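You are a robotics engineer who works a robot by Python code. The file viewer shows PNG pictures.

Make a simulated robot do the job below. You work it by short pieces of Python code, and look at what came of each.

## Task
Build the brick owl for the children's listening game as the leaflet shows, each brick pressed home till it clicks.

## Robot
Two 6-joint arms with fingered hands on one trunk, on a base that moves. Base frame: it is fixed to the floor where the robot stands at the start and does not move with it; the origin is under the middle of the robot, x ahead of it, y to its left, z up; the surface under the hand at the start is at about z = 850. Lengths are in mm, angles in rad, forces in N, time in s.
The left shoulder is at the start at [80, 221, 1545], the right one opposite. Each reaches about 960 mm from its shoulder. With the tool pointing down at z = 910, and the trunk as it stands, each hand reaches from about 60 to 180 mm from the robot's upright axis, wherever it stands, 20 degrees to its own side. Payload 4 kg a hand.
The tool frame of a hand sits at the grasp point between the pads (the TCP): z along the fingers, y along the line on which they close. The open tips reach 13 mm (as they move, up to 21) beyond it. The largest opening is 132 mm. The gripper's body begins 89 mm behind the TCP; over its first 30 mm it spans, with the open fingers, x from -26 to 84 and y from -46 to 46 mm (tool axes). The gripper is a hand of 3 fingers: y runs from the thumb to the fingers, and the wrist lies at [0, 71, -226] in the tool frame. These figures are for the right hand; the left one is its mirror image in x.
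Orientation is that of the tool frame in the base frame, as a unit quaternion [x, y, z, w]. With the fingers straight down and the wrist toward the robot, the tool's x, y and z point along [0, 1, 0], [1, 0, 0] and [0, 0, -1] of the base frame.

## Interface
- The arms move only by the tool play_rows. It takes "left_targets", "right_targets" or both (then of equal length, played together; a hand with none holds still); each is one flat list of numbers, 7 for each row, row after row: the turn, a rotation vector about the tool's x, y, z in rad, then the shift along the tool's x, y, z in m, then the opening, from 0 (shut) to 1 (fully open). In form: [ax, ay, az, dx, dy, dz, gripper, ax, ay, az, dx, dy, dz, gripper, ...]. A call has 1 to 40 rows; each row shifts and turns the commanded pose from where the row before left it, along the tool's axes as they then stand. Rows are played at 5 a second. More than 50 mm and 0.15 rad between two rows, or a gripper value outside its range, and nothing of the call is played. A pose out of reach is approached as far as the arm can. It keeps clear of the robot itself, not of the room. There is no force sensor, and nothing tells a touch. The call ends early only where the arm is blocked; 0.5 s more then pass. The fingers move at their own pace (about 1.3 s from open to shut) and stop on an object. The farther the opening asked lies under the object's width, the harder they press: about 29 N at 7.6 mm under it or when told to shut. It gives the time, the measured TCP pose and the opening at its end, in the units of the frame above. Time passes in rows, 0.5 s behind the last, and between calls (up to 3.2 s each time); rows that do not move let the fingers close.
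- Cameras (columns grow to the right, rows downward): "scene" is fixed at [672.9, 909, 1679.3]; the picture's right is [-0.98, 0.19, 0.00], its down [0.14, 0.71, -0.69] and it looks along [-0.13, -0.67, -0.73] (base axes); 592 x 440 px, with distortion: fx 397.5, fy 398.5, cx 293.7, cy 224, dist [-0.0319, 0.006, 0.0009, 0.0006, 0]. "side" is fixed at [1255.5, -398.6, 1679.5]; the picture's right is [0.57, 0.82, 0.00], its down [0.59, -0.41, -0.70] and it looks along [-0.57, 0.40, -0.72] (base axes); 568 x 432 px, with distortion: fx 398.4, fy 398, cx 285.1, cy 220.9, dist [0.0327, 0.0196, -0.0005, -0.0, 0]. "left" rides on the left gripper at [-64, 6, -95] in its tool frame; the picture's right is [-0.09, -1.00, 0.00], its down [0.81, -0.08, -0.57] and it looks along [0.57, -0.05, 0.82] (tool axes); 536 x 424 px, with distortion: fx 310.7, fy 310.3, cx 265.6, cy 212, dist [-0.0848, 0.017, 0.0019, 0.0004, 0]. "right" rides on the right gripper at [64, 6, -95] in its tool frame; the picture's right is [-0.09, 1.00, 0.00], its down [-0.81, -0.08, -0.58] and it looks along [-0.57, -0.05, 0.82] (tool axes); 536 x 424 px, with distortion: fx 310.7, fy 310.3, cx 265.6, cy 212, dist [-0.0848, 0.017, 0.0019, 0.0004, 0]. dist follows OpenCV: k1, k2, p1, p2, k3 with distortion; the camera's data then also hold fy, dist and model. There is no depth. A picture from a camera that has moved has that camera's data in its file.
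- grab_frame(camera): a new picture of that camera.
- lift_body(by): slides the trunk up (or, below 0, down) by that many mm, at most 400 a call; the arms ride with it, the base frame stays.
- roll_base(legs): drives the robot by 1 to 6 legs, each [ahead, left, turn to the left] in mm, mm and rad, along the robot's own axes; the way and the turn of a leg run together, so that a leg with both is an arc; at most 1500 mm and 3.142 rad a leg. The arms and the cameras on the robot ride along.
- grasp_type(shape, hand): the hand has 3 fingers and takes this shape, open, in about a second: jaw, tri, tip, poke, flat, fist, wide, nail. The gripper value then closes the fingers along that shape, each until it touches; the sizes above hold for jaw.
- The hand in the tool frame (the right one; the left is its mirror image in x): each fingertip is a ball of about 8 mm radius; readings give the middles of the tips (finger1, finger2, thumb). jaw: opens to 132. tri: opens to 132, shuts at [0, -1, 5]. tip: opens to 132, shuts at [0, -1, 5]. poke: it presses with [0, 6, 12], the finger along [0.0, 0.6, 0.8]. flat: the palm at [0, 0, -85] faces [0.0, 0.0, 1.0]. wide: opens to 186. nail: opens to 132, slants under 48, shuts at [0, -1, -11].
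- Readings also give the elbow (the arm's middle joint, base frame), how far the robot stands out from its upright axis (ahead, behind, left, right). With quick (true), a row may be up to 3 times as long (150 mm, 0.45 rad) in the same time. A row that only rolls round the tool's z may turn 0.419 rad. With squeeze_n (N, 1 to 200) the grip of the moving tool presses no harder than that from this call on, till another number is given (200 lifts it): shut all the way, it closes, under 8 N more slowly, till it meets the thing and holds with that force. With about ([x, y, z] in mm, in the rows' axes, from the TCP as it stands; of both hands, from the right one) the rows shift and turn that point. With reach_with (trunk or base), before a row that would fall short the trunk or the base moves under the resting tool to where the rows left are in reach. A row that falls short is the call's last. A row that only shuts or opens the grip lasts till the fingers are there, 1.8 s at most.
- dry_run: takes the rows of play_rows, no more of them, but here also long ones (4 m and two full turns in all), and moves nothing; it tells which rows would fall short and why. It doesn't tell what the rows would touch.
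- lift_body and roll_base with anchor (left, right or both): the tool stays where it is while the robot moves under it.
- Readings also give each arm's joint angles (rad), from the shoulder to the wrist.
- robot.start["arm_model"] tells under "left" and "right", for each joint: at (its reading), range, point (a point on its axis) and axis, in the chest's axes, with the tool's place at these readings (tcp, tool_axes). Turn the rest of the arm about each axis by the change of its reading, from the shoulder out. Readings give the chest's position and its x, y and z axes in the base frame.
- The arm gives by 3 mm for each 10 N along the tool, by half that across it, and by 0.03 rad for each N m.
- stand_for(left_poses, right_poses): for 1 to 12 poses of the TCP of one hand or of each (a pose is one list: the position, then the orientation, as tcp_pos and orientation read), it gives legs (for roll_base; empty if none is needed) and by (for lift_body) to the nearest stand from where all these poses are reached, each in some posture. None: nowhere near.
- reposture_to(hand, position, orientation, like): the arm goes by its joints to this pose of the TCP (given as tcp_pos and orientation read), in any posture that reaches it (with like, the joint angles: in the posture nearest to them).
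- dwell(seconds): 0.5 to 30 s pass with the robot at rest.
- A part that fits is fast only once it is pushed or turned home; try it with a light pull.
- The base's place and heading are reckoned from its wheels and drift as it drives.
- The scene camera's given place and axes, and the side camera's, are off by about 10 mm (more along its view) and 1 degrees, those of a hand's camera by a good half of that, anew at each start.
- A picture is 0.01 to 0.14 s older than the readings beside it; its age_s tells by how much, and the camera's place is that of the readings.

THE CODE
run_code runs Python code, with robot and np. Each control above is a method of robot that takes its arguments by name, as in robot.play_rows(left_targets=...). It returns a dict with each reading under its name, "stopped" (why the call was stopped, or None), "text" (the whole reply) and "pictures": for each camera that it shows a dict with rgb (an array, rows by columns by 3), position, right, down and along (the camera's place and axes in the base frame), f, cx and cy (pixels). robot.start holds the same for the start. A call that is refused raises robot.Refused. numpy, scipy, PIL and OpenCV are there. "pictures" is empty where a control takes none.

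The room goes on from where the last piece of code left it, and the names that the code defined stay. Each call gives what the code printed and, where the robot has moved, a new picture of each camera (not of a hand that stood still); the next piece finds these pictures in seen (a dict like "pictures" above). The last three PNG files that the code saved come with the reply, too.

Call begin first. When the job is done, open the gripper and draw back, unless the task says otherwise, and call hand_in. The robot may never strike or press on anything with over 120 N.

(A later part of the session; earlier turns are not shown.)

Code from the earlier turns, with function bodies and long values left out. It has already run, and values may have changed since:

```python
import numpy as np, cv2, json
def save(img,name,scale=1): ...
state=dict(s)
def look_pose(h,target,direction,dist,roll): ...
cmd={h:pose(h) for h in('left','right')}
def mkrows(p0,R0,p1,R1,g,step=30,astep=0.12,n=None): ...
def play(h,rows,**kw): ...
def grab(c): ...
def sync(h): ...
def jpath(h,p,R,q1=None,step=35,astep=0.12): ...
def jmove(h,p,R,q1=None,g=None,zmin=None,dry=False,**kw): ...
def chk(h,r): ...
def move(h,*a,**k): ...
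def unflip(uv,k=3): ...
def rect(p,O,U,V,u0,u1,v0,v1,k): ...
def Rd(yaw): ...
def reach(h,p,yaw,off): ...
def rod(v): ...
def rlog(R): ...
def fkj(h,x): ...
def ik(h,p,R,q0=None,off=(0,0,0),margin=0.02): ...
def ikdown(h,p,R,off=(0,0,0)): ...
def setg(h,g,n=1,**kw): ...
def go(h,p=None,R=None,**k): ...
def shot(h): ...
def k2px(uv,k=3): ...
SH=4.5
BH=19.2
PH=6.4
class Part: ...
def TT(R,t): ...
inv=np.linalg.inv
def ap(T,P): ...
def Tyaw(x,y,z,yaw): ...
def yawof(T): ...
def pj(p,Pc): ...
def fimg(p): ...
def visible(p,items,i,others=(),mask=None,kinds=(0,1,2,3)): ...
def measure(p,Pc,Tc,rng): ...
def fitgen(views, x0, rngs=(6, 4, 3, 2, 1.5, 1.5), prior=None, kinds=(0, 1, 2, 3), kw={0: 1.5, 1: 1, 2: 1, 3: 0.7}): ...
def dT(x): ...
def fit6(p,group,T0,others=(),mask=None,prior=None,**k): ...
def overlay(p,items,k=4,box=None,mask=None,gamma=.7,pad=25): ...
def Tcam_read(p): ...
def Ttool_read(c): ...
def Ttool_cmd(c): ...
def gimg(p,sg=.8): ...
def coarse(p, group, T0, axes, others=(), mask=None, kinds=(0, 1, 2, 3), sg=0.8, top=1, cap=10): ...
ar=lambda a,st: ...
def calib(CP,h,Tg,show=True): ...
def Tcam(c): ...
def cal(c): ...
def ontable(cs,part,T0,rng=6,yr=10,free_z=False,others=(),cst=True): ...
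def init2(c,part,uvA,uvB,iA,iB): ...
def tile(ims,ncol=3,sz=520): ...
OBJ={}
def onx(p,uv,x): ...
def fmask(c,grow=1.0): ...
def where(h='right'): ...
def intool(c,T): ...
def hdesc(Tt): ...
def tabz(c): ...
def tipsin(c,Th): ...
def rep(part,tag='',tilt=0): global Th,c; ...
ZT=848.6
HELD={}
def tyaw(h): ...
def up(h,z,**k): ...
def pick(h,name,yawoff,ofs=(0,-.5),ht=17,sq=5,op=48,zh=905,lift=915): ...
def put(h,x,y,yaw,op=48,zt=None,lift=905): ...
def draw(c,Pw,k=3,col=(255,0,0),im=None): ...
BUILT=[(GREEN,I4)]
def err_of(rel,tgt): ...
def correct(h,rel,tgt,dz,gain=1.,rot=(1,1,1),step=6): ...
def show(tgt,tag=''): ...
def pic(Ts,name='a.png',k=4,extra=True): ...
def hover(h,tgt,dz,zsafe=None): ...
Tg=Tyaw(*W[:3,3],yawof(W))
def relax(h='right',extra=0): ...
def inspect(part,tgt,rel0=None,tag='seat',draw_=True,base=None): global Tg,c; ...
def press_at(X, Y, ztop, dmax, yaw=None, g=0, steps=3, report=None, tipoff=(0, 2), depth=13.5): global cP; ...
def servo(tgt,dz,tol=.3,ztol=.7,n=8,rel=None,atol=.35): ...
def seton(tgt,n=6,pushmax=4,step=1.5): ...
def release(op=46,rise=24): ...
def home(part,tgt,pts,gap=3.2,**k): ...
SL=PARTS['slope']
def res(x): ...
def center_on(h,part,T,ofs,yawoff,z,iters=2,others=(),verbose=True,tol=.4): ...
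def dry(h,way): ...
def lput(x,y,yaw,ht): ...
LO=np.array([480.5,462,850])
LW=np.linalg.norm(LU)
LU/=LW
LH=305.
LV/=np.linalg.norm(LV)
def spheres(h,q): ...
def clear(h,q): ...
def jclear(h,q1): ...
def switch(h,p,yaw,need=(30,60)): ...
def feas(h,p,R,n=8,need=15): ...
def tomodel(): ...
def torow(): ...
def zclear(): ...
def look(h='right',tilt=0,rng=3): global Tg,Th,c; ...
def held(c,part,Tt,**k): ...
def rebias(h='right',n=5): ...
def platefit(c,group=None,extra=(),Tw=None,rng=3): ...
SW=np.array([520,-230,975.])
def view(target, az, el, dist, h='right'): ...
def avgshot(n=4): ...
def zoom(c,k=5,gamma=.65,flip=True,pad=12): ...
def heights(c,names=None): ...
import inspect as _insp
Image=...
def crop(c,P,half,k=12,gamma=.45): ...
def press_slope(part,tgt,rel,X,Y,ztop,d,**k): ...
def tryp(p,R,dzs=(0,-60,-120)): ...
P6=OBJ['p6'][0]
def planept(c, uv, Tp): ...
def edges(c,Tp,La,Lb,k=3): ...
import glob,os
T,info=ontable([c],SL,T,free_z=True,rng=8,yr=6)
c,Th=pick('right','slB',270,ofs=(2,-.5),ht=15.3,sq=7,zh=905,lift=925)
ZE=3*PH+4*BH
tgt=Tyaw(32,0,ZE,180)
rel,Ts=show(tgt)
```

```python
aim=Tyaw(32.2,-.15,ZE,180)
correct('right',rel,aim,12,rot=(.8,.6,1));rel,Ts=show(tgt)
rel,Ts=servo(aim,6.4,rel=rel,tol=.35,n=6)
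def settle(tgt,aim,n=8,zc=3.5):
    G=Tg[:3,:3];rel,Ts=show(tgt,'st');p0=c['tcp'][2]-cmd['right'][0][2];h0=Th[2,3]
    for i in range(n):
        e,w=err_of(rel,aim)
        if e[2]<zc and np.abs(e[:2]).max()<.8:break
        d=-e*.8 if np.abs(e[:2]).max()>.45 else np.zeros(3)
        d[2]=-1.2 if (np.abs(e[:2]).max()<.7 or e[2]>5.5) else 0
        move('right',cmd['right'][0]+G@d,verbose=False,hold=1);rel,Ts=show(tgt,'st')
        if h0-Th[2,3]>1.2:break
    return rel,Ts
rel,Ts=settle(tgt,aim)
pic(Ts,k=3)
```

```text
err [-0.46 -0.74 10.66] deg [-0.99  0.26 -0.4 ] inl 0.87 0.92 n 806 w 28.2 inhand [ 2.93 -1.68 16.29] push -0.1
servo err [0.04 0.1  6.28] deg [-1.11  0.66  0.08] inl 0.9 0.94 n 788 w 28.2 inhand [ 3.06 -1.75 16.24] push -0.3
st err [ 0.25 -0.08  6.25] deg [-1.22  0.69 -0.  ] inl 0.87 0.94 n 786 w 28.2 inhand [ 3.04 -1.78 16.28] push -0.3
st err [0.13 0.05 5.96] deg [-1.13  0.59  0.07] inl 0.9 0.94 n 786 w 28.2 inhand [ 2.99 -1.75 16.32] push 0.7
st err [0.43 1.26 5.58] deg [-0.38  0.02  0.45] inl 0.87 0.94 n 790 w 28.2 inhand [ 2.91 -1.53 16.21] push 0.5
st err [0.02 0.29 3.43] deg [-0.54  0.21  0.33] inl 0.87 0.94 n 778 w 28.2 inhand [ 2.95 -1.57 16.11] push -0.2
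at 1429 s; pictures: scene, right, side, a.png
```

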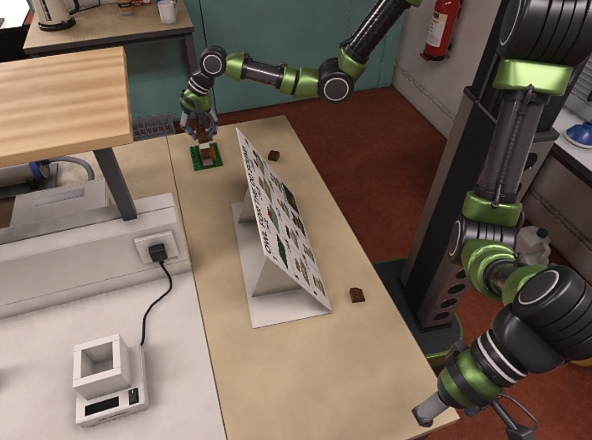

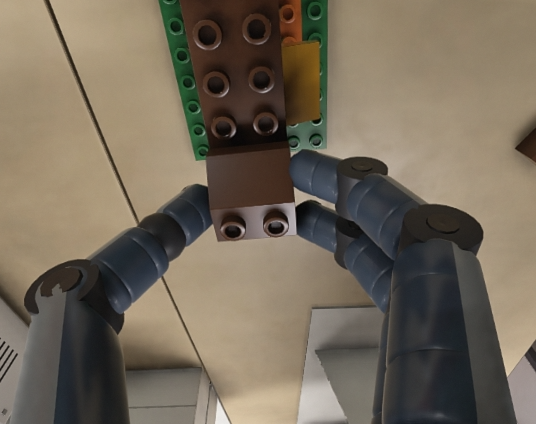

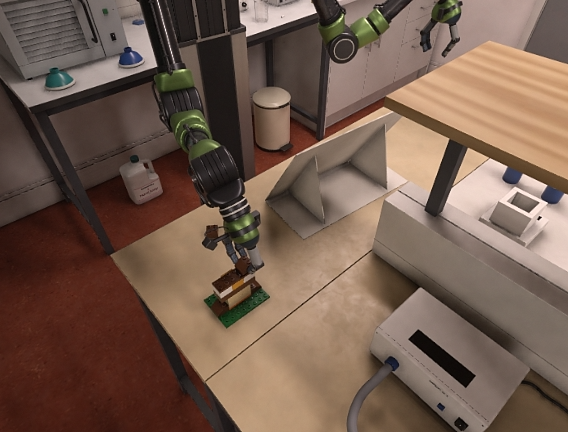

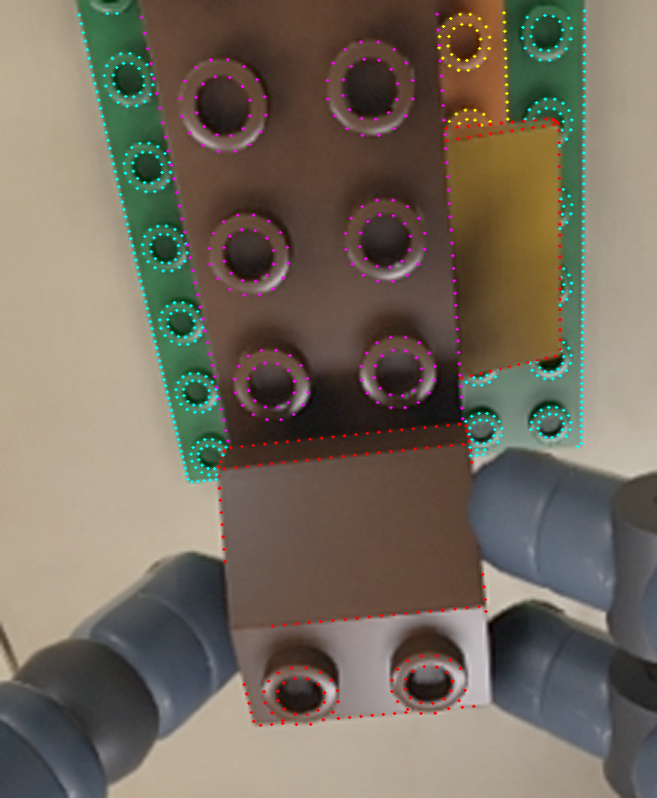

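```python
move('right',cmd['right'][0]-[0,0,2],verbose=False,hold=1);rel,Ts=show(tgt,'set')
release(rise=34)
rebias()
rel=home(SL,tgt,[(33,0,13)],gap=3.2,tipoff=(-12,3),depth=10)
```

```text
set err [ 0.7  -0.21  2.94] deg [-0.45  0.67 -0.13] inl 0.89 0.94 n 770 w 28.4 inhand [ 3.03 -1.59 15.84] push 2.0
bias [-0.15 -0.22  0.56]
   push 4.1 tcp z 980.6 [[11.9, 3.1, 4.5], [-12.2, 2.2, 3.9], [0.2, -2.8, 2.9]]
   push 5.4 tcp z 976.9 [[11.0, 2.6, 3.9], [-12.6, 1.5, 2.7], [0.2, -2.8, 2.9]]
   push 8.6 tcp z 975.1 [[11.0, 2.6, 3.9], [-11.0, 1.7, 0.4], [0.2, -2.8, 2.9]]
   push 10.8 tcp z 972.9 [[11.0, 2.6, 3.9], [-11.6, 0.1, 1.2], [0.2, -2.8, 2.9]]
   push 12.7 tcp z 972.6 [[11.0, 2.6, 3.9], [-11.6, 0.1, 1.2], [0.2, -2.8, 2.9]]
seat err [ 1.09 -0.42 -1.43] deg [-0.98  0.76 -0.79] corner gaps [-1.91 -1.49 -1.36 -0.94] inl 0.94 0.93 base z 850.0
at 1453 s; pictures: scene, right, side, a.png
```

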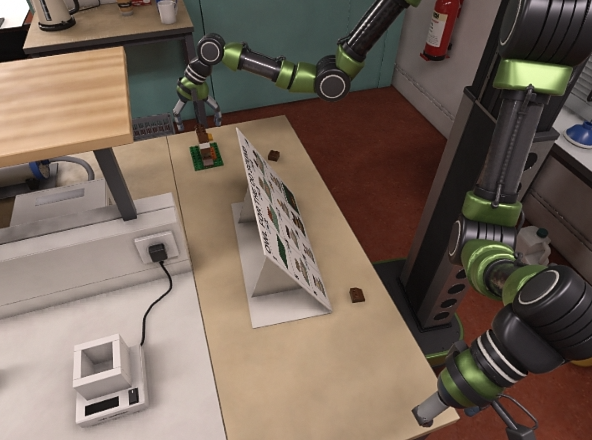

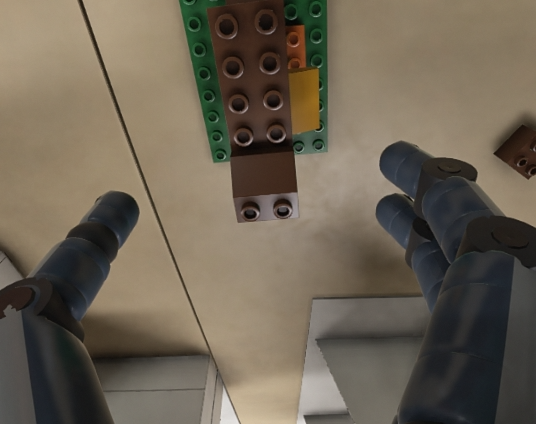

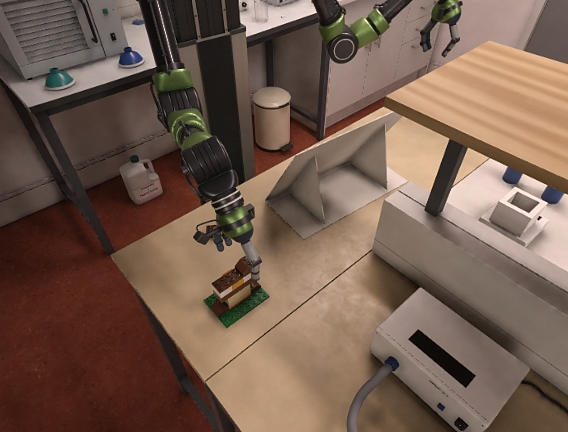

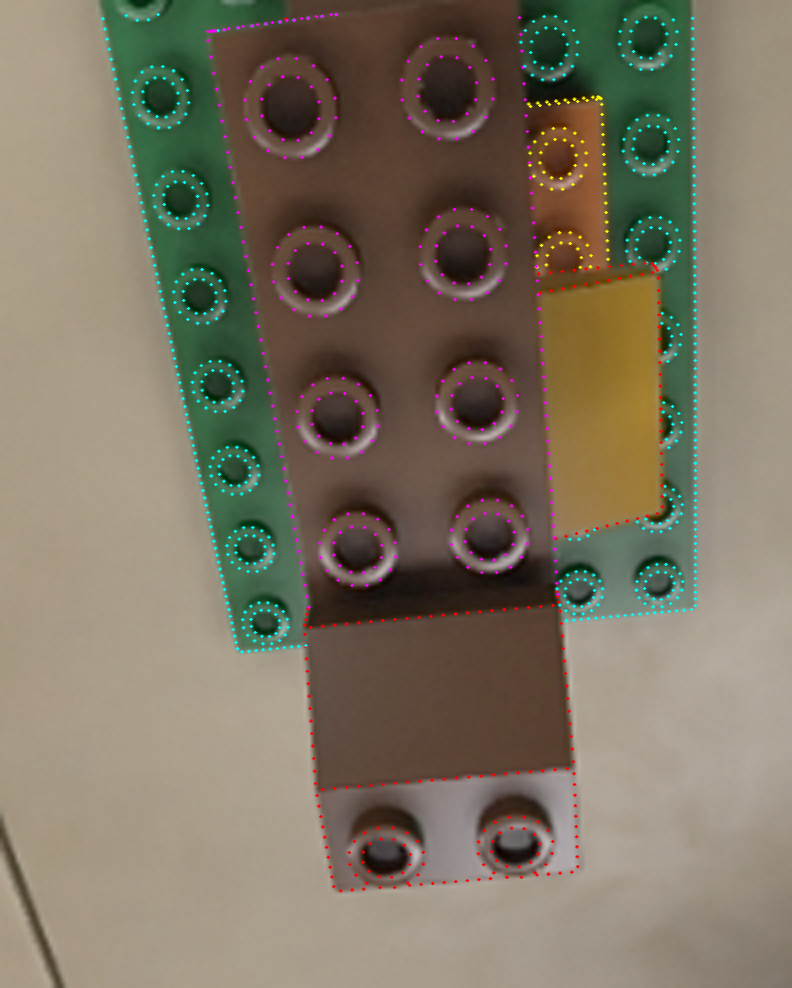

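```python
BUILT.append((SL,tgt))
up('right',1005)
go('right',[620,-140,1000],Rd(205),g=48/132,verbose=False,step=25)
go('right',[560,-120,950],Rd(215),verbose=False,step=25)
torow()
T=OBJ['slD'][1];print(T[:3,3],yawof(T))
go('right',[408,270,920],Rd(258),step=25,verbose=False)
print(dry('right',[([T[0,3],T[1,3],915],Rd(yawof(T)+90)),([T[0,3],T[1,3],864],Rd(yawof(T)+90))])[:300])
go('right',[T[0,3],T[1,3],915],Rd(yawof(T)+90),hold=2,step=25)
c=shot('right');T,info=ontable([c],SL,T,free_z=True,rng=8,yr=6);print(T[:3,3],yawof(T),info)
OBJ['slD'][1]=T
save(overlay(c,[(SL,inv(Tcam(c))@T)],k=5,mask=fmask(c)),'a.png');print(state['right_joint angles'],clear('right',state['right_joint angles']))
```

```text
[405.32 432.28 848.6 ] 177.19113437861665
every row is in reach
right fingertips at the last pose, as now bent (base frame): [[416.0, 401.0, 858.0], [392.0, 402.0, 858.0], [407.0, 466.0, 859.0]]
right at [406.  434.4 914.3] err [ 0.68  2.12 -0.7 ] rot err [-0.0021, -0.0039, -0.001] w 48.7 t 1465.5
[406.43 432.95 848.16] 177.70780671332926 {'n': 210, 'inl': 0.88, 'med': 0.26, 'w': 1.13}
[-1.052, 0.297, 0.0, 1.452, 0.323, -1.126, 2.628] (np.float64(67.71807496869742), np.float64(38.76431163943653))
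at 1465 s; pictures: scene, right, side, a.png
```

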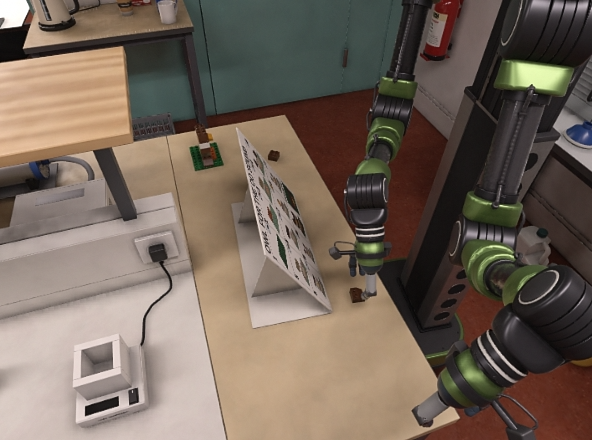

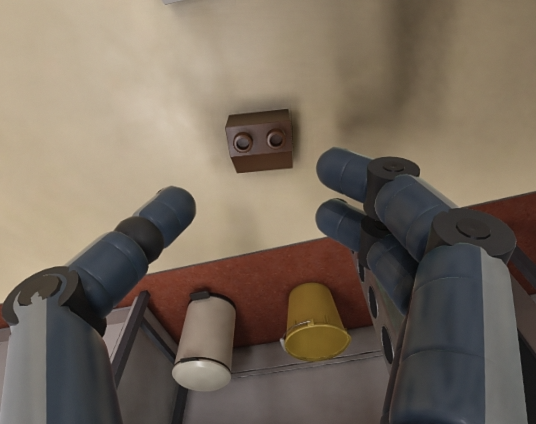

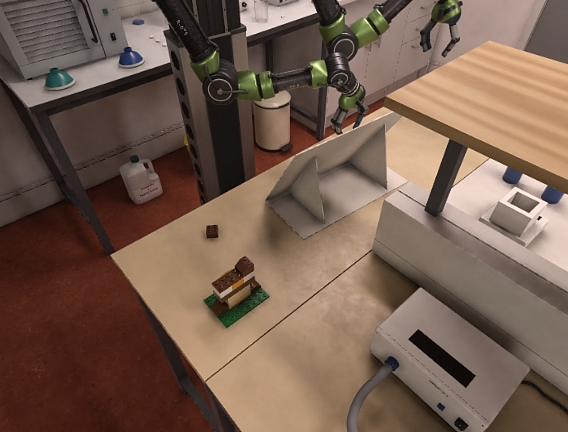

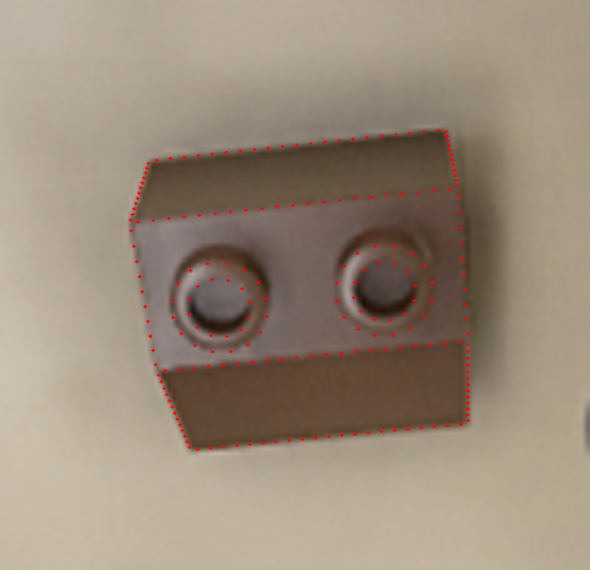

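```python
c,Th=pick('right','slD',90,ofs=(-2.5,-.5),ht=15.3,sq=6,zh=905,lift=925)
print(tipsin(c,Th))
go('right',[408,270,925],Rd(258),step=25,verbose=False)
tomodel()
rep(SL,'arrived',tilt=2);HELD['right']=('slD',Th)
tgt=Tyaw(-32,0,ZE,0)
up('right',1008)
go('right',[690,-240,1008],Rd(190),verbose=False,step=25)
hover('right',tgt,20,zsafe=1000)
rel,Ts=show(tgt);pic(Ts,k=3)
```

```text
before grip pos [-2.76 -0.35 15.62] tilt(x,y) [-0.01  0.03] yaw 179.76
held pos [-2.83 -0.89 15.17] tilt(x,y) [0.71 0.67] yaw 178.69 {'n': 162, 'inl': 0.92, 'med': 0.23, 'w': 1.08} w 31.2
lifted pos [-2.98 -0.98 15.49] tilt(x,y) [0.83 0.75] yaw 178.79 {'n': 165, 'inl': 0.95, 'med': 0.19, 'w': 1.1} w 31.2
[[-13.54  23.22  11.4 ]
 [ 10.13  22.24  10.25]
 [ -3.79 -22.5   11.85]]
arrived pos [-2.79 -0.75 15.73] tilt(x,y) [ 0.88 -0.06] yaw 178.66 0.88 w 29.7 cmd z 1004.3 999.6 [[-13.3, 23.2, 11.3], [10.4, 22.1, 10.2], [-3.7, -21.4, 12.2]]
 err [-0.22  0.81 19.12] deg [-0.89 -1.29 -0.03] inl 0.88 0.92 n 1267 w 29.7 inhand [-2.7  -0.81 15.6 ] push -1.6
at 1487 s; pictures: scene, right, side, a.png
```

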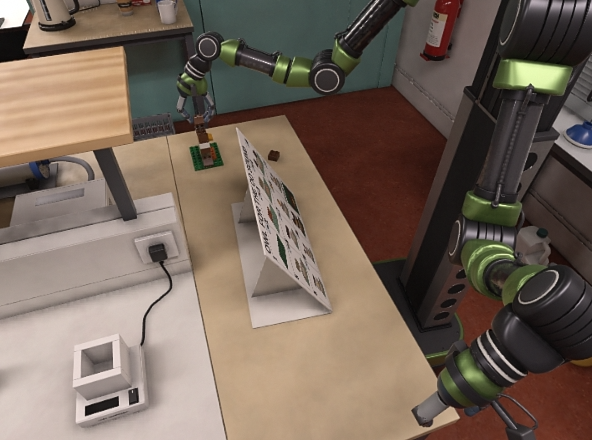

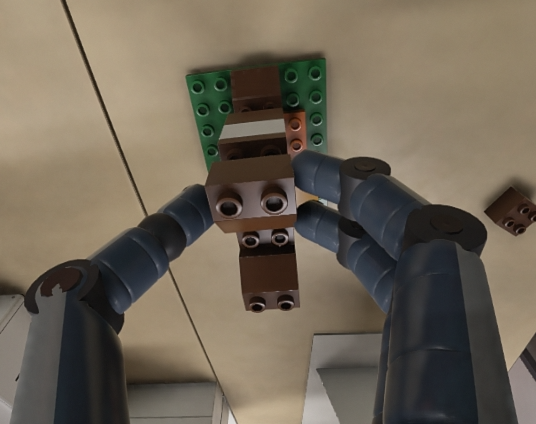

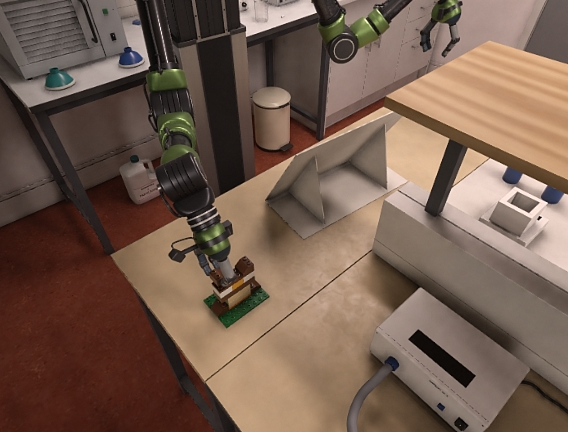

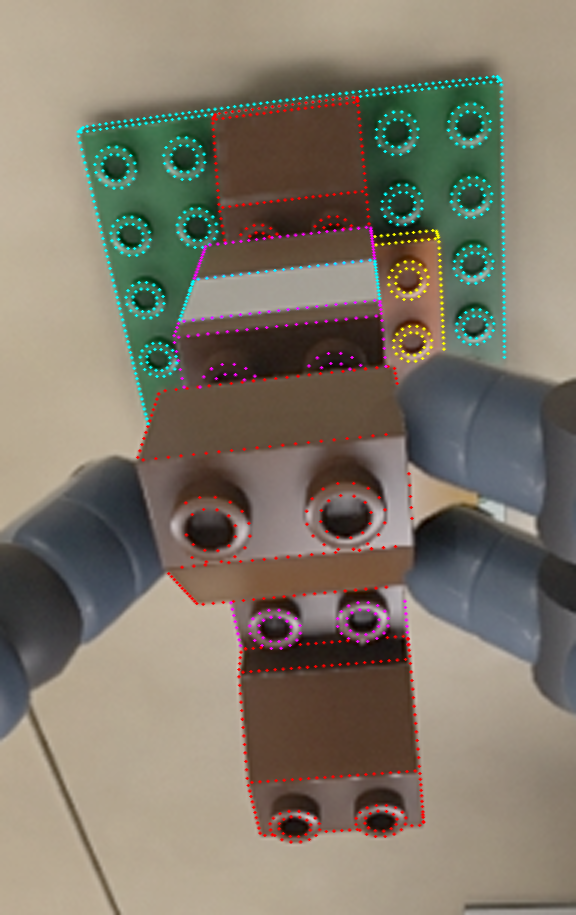

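```python
aim=Tyaw(-32+.2,-.15,ZE,0)
correct('right',rel,aim,12,rot=(.8,.6,1));rel,Ts=show(tgt)
rel,Ts=servo(aim,6.4,rel=rel,tol=.35,n=6)
rel,Ts=settle(tgt,aim)
pic(Ts,k=3)
```

```text
err [ 1.14 -0.88 12.33] deg [ 0.31 -0.79 -0.2 ] inl 0.93 0.9 n 1238 w 29.7 inhand [-2.35 -0.62 15.14] push -0.7
servo err [0.4  0.47 6.13] deg [ 0.01 -0.79 -0.56] inl 0.81 0.91 n 1261 w 29.7 inhand [-3.06 -0.97 16.09] push 0.3
servo err [-0.17 -0.2   5.85] deg [-0.04 -0.84 -0.01] inl 0.81 0.91 n 1271 w 29.7 inhand [-3.14 -1.   16.17] push -1.2
st err [ 0.07 -0.35  5.8 ] deg [-0.08 -0.82 -0.03] inl 0.76 0.9 n 1272 w 29.7 inhand [-3.18 -1.02 16.21] push -1.2
st err [ 0.28 -0.56  4.9 ] deg [ 0.15 -0.93  0.14] inl 0.79 0.9 n 1276 w 29.7 inhand [-2.93 -0.9  15.81] push -0.4
st err [ 0.35 -0.64  2.97] deg [ 0.06 -0.69 -0.47] inl 0.79 0.9 n 1280 w 29.7 inhand [-3.   -1.05 16.05] push -1.4
at 1490 s; pictures: scene, right, side, a.png
```

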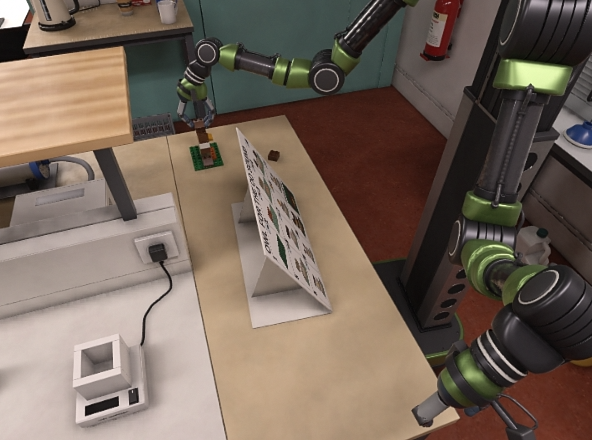

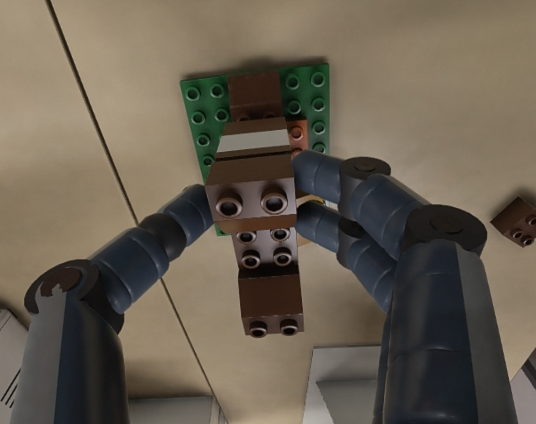

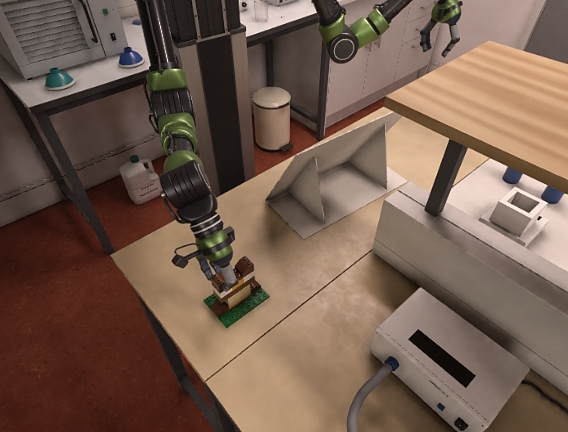

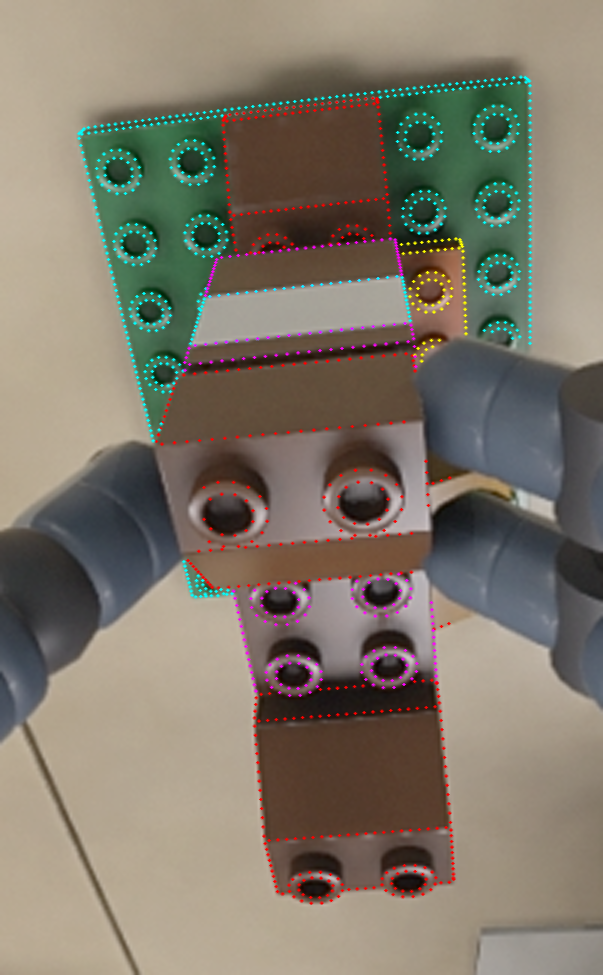

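```python
for i in range(2):
    move('right',cmd['right'][0]-[0,0,1.5],verbose=False,hold=1);rel,Ts=show(tgt,'set')
release(rise=34)
rebias()
setg('right',100/132)
rel=inspect(SL,tgt,rel0=TT(np.eye(3),[0,0,3.2])@tgt)
```

```text
set err [ 0.87 -0.23  2.39] deg [-0.21 -1.42 -0.4 ] inl 0.84 0.91 n 1283 w 29.6 inhand [-3.32 -1.07 15.89] push -1.2
set err [ 0.97 -0.24  2.19] deg [-0.22 -1.53 -0.62] inl 0.84 0.91 n 1281 w 29.7 inhand [-3.4  -1.03 15.78] push -0.0
bias [-1.13  0.19 -0.5 ]
seat err [ 0.04 -0.06  3.08] deg [-0.01 -1.13 -0.16] corner gaps [2.77 3.4  2.76 3.39] inl 0.89 0.88 base z 848.8
at 1498 s; pictures: scene, right, side, a.png
```

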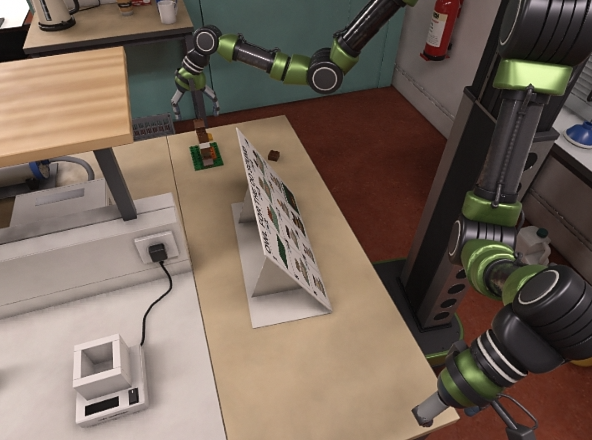

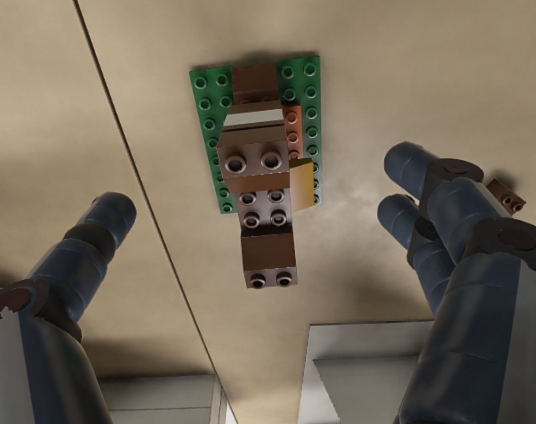

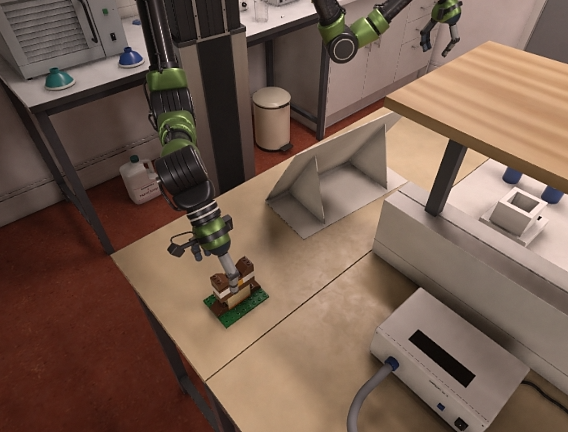

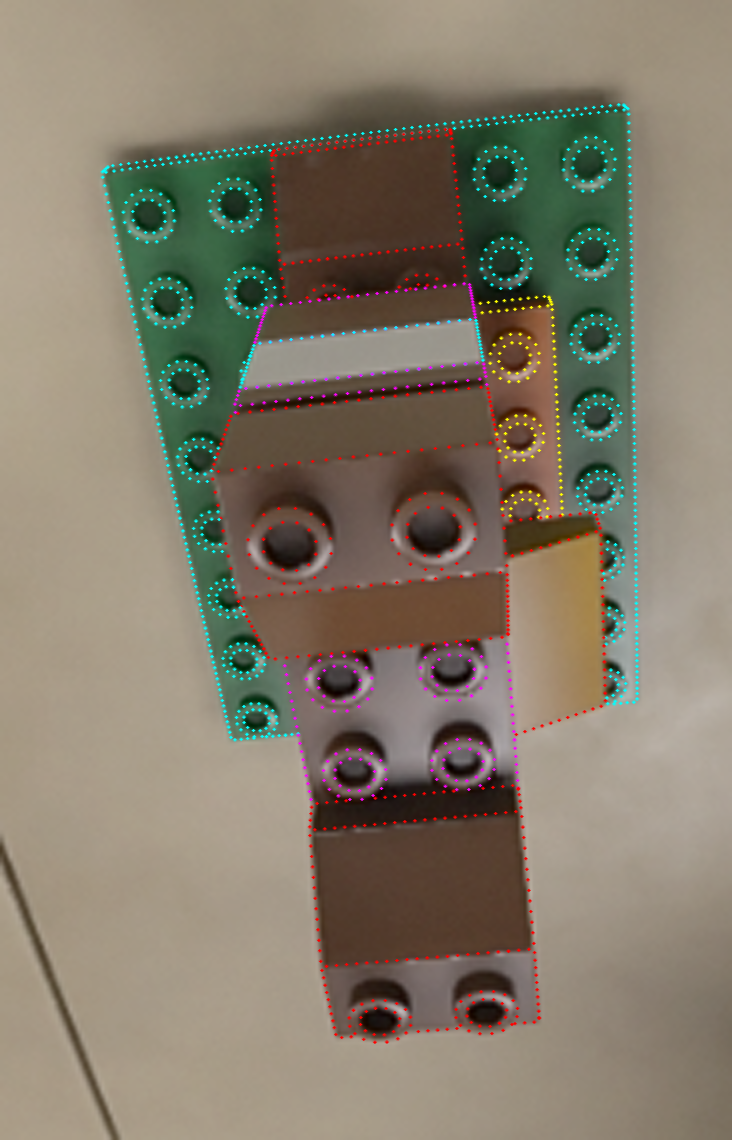

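```python
rel=home(SL,tgt,[(-33,0,13)],gap=3.1,tipoff=(12,3),depth=10)
```

```text
push 3.8 tcp z 980.2 [[12.0, 2.5, 4.0], [-11.8, 4.5, 4.8], [-0.8, -2.5, 3.5]]
   push 6.6 tcp z 978.0 [[11.9, 1.2, 2.7], [-11.8, 4.5, 4.8], [-0.7, -4.0, 4.2]]
   push 8.8 tcp z 975.2 [[12.3, 0.2, 1.7], [-12.3, 2.7, 4.2], [-0.2, -2.3, 3.0]]
   push 12.6 tcp z 974.8 [[12.3, 0.2, 1.7], [-12.3, 2.7, 4.2], [-0.2, -2.3, 3.0]]
seat err [-0.    0.2   1.45] deg [ 6.37 -0.76  0.09] corner gaps [-0.52 -0.1   3.    3.43] inl 0.89 0.88 base z 849.0
at 1518 s; pictures: scene, right, side, a.png
```

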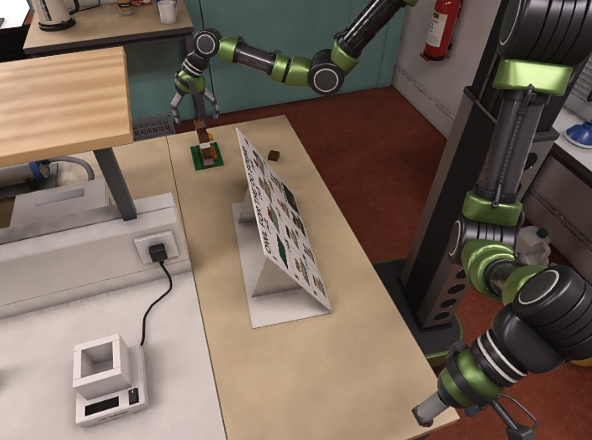

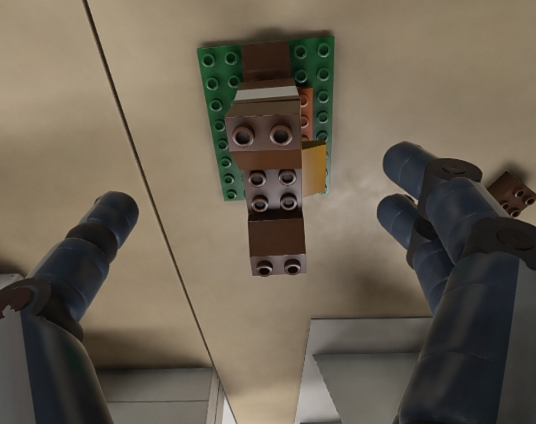

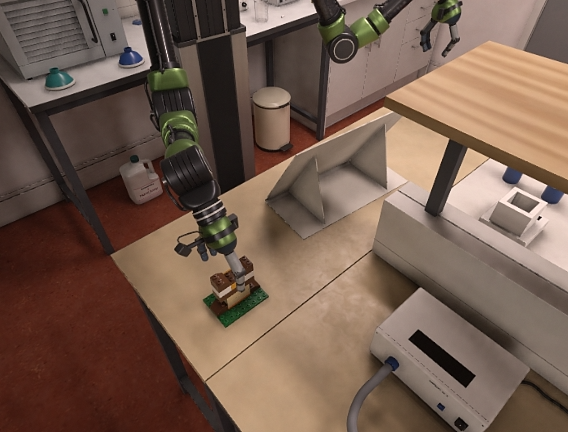

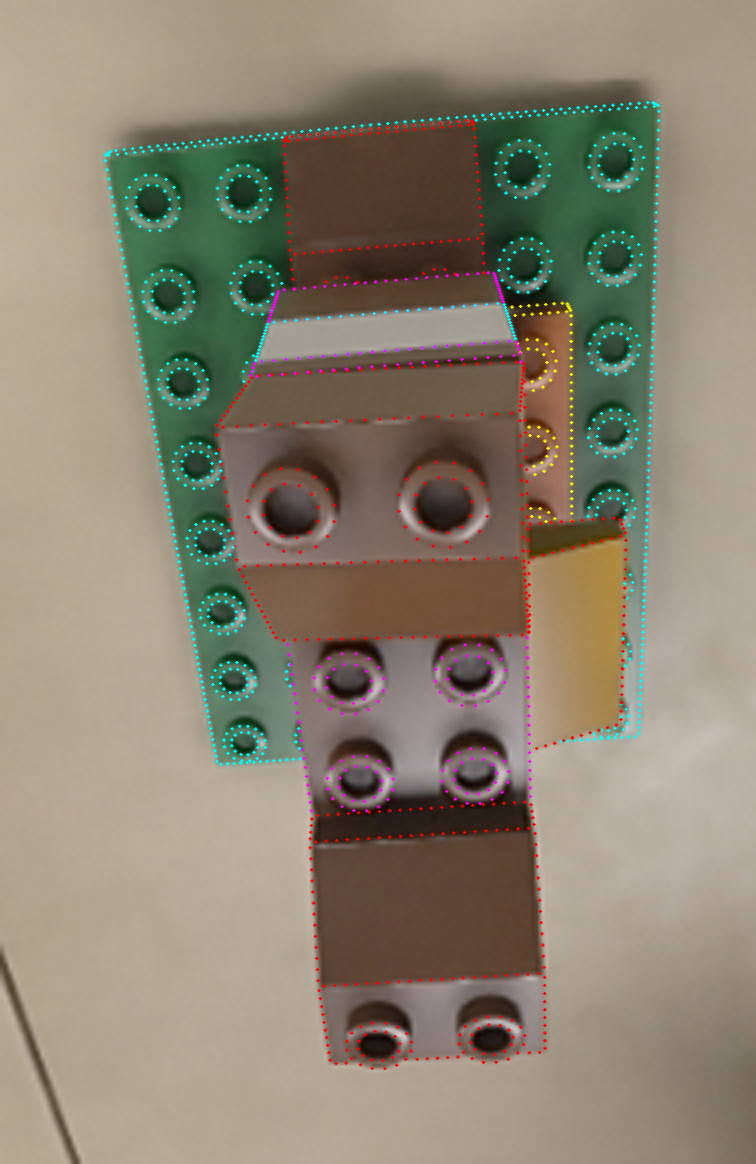

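```python
rel=press_slope(SL,tgt,rel,-38,8,ZE+BH+SH+2.5,11,tipoff=(12,2.5),depth=11.5)
```

```text
push 6.2 tcp z 983.5 [[12.0, 3.2, 3.1], [-11.5, 5.1, 4.0], [0.0, -2.8, 2.7]]
   push 7.9 tcp z 980.4 [[12.0, 3.2, 3.1], [-11.5, 5.1, 4.0], [0.0, -2.8, 2.7]]
   push 8.1 tcp z 977.5 [[12.0, 1.2, 2.1], [-12.0, 4.0, 4.0], [0.1, -3.0, 3.7]]
   push 10.2 tcp z 976.7 [[12.0, 1.2, 2.1], [-12.5, 6.3, 4.2], [0.9, -1.9, 2.5]]
seat err [ 0.42  0.01 -0.8 ] deg [ 0.19 -1.51  0.24] corner gaps [-1.27 -0.44 -1.17 -0.34] inl 0.92 0.89 base z 848.4
at 1532 s; pictures: scene, right, side, a.png
```

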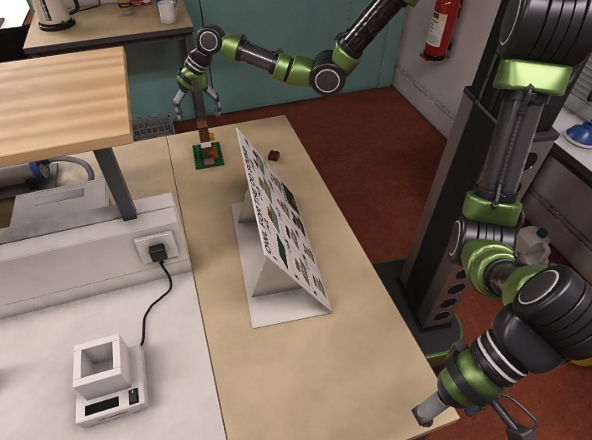

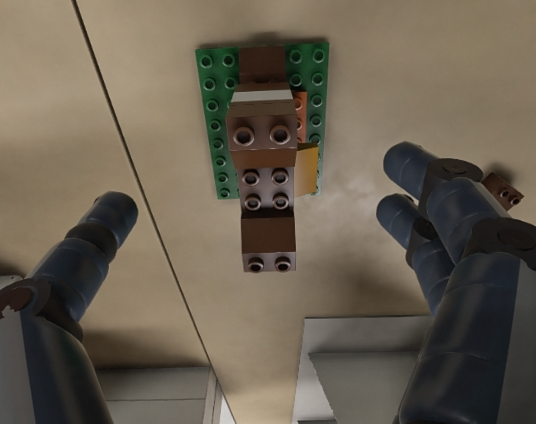

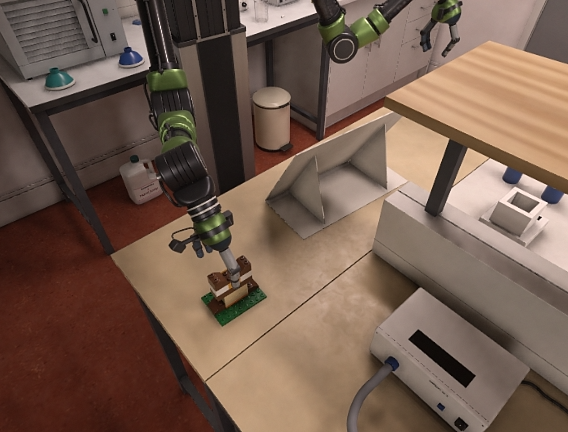

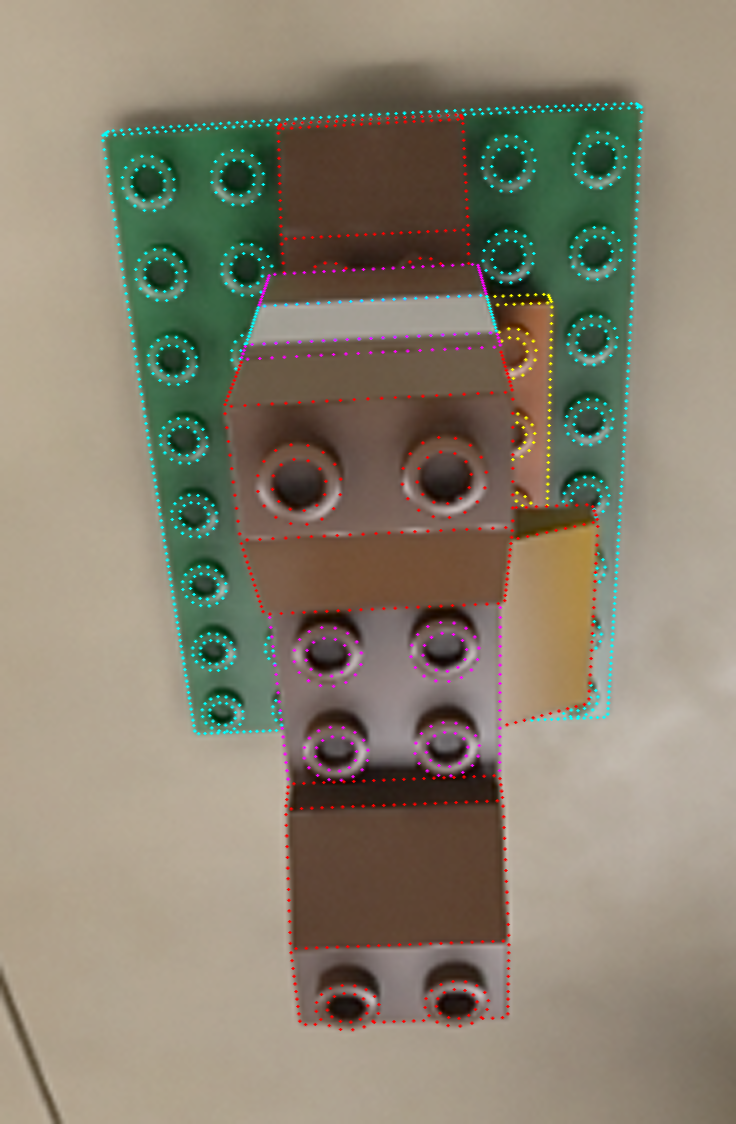

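```python
BUILT.append((SL,tgt));print(Tg[:3,3],yawof(Tg))
up('right',1010)
go('right',[620,-230,1005],Rd(200),g=1,verbose=False,step=25)
go('right',SW,Rd(215),verbose=False,step=25)
switch('right',SW,105)
p,R=view(ap(Tg,[[0,16,70]])[0],yawof(Tg)+90,12,180);print(p)
go('right',p+Tg[:3,1]*40+[0,0,25],R,verbose=False,step=20)
go('right',p,R,hold=2,step=10)
c=avgshot(8);im,Ts,i2=zoom(c,k=6,gamma=.55);save(im,'b.png');print(i2);heights(c)
```

```text
[ 740.29 -199.81  848.6 ] 93.98781140489281
switch [ 0.28 -0.01  0.    2.02 -0.58 -1.6  -2.25] clear [165.64  96.98]
right at [ 519.9 -229.3  974.9] err [-0.1  0.7 -0.1] rot err [-0.002, -0.0003, -0.0012] t 1545.2
[ 664.8  -214.67  929.28]
right at [ 665.7 -213.8  928.9] err [ 0.9   0.87 -0.38] rot err [-0.0011, 0.0006, -0.0012] w 131.7 t 1548.7
{'n': 2133, 'inl': 0.75, 'med': 0.38, 'w': 0.94}
dz [0.24 0.09 1.06 0.8  0.82 0.66 0.97 1.08 1.16 0.26 0.68 0.92] tilt [-0.06  0.2  -0.54 -1.22  0.48 -0.12 -0.14  0.08 -0.85  0.14 -2.35 -2.49] {'n': 1410, 'inl': 0.88, 'med': 0.24, 'w': 0.76}
at 1549 s; pictures: scene, right, side, b.png
```

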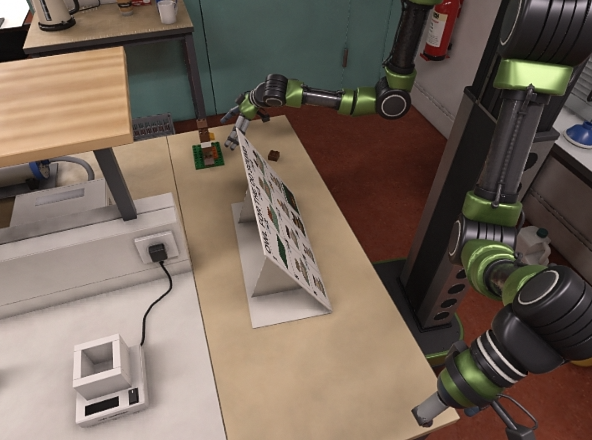

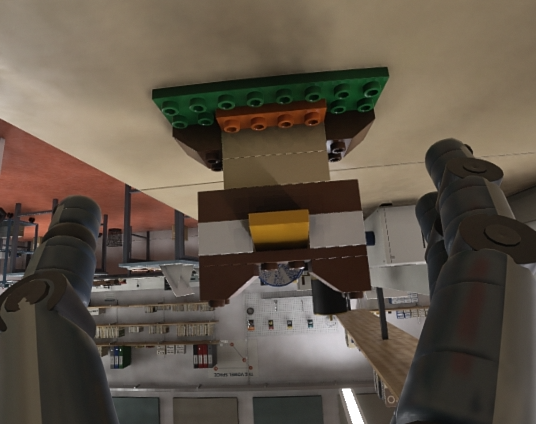

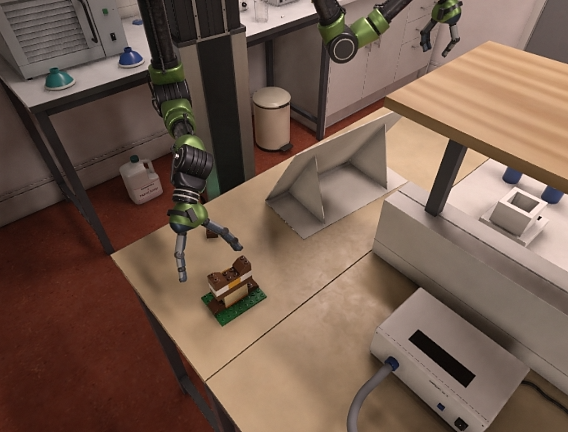

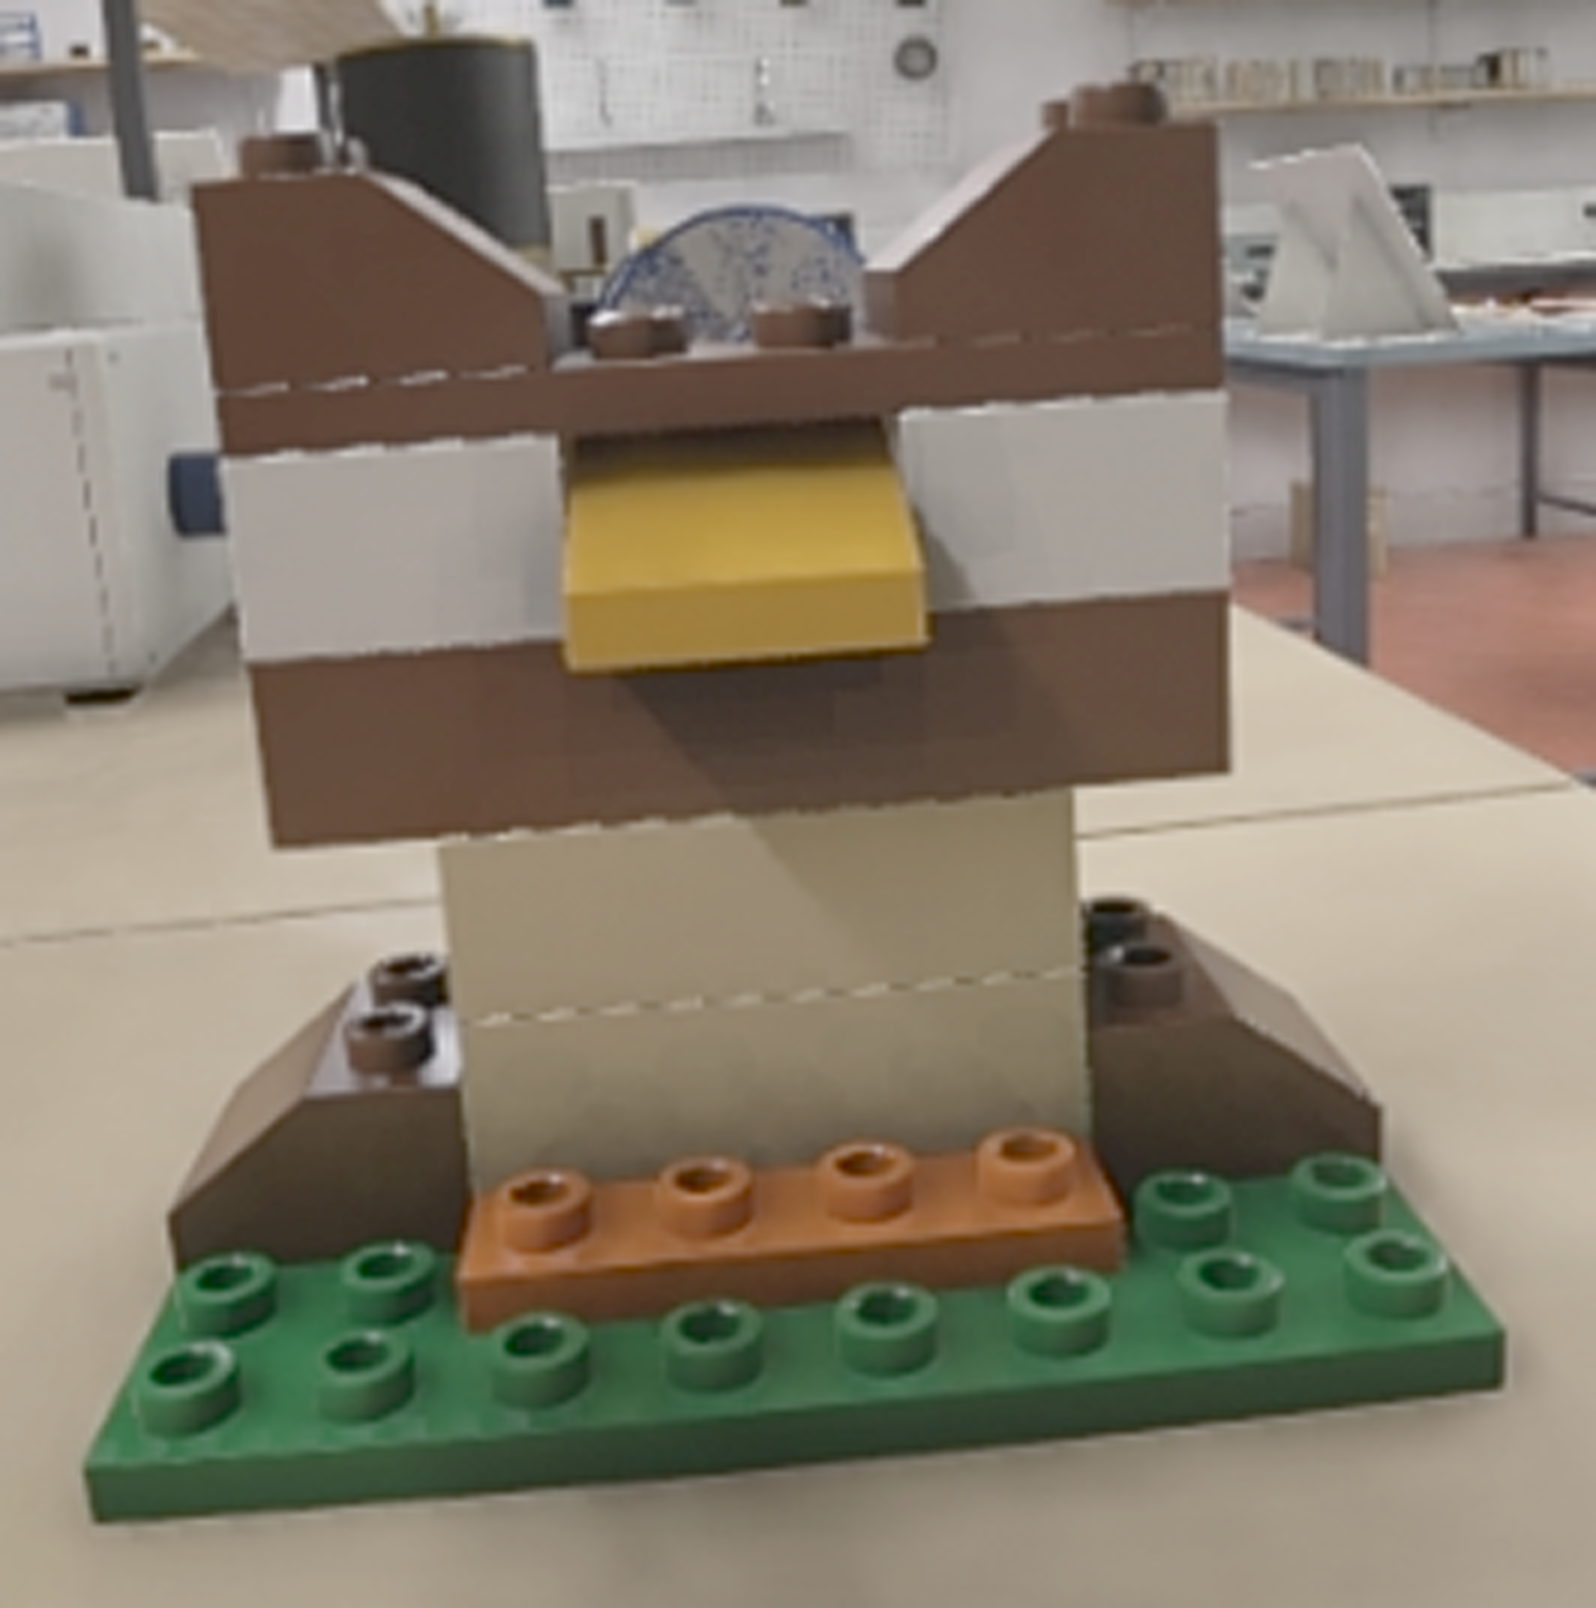

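```python
ims=[]
for zt in (96,70.4):
    p,R=view(ap(Tg,[[0,16,zt]])[0],yawof(Tg)+90,0,140);print(p)
    if not feas('right',p,R): continue
    go('right',p,R,hold=2,step=10,verbose=False)
    c=avgshot(8);Ts,i2=platefit(c,BUILT);print('cam in model',inv(Ts)[:3,3],i2,clear('right',state['right_joint angles']))
    uv=pj(c,ap(Ts,[[-54,16,zt-24],[54,16,zt-24],[-54,16,zt+26],[54,16,zt+26]]));x0,y0=uv.min(0).astype(int);x1,y1=uv.max(0).astype(int)
    im=(255*(c['rgb'][y0:y1,x0:x1]/255.)**.55).astype(np.uint8);im=cv2.resize(im,None,fx=7,fy=7,interpolation=cv2.INTER_CUBIC)[::-1,::-1]
    save(np.ascontiguousarray(im),'j%d.png'%zt)
```

```text
[ 703.8  -211.95  942.5 ]
cam in model [  1.87 157.59  90.66] {'n': 1654, 'inl': 0.72, 'med': 0.39, 'w': 0.99} (np.float64(156.72375658688821), np.float64(69.81603634966245))
[ 703.8  -211.95  916.9 ]
cam in model [  3.27 156.11  67.93] {'n': 1931, 'inl': 0.7, 'med': 0.41, 'w': 0.93} (np.float64(151.41732854767614), np.float64(44.54913207600816))
at 1552 s; pictures: scene, right, side, j96.png, j70.png
```

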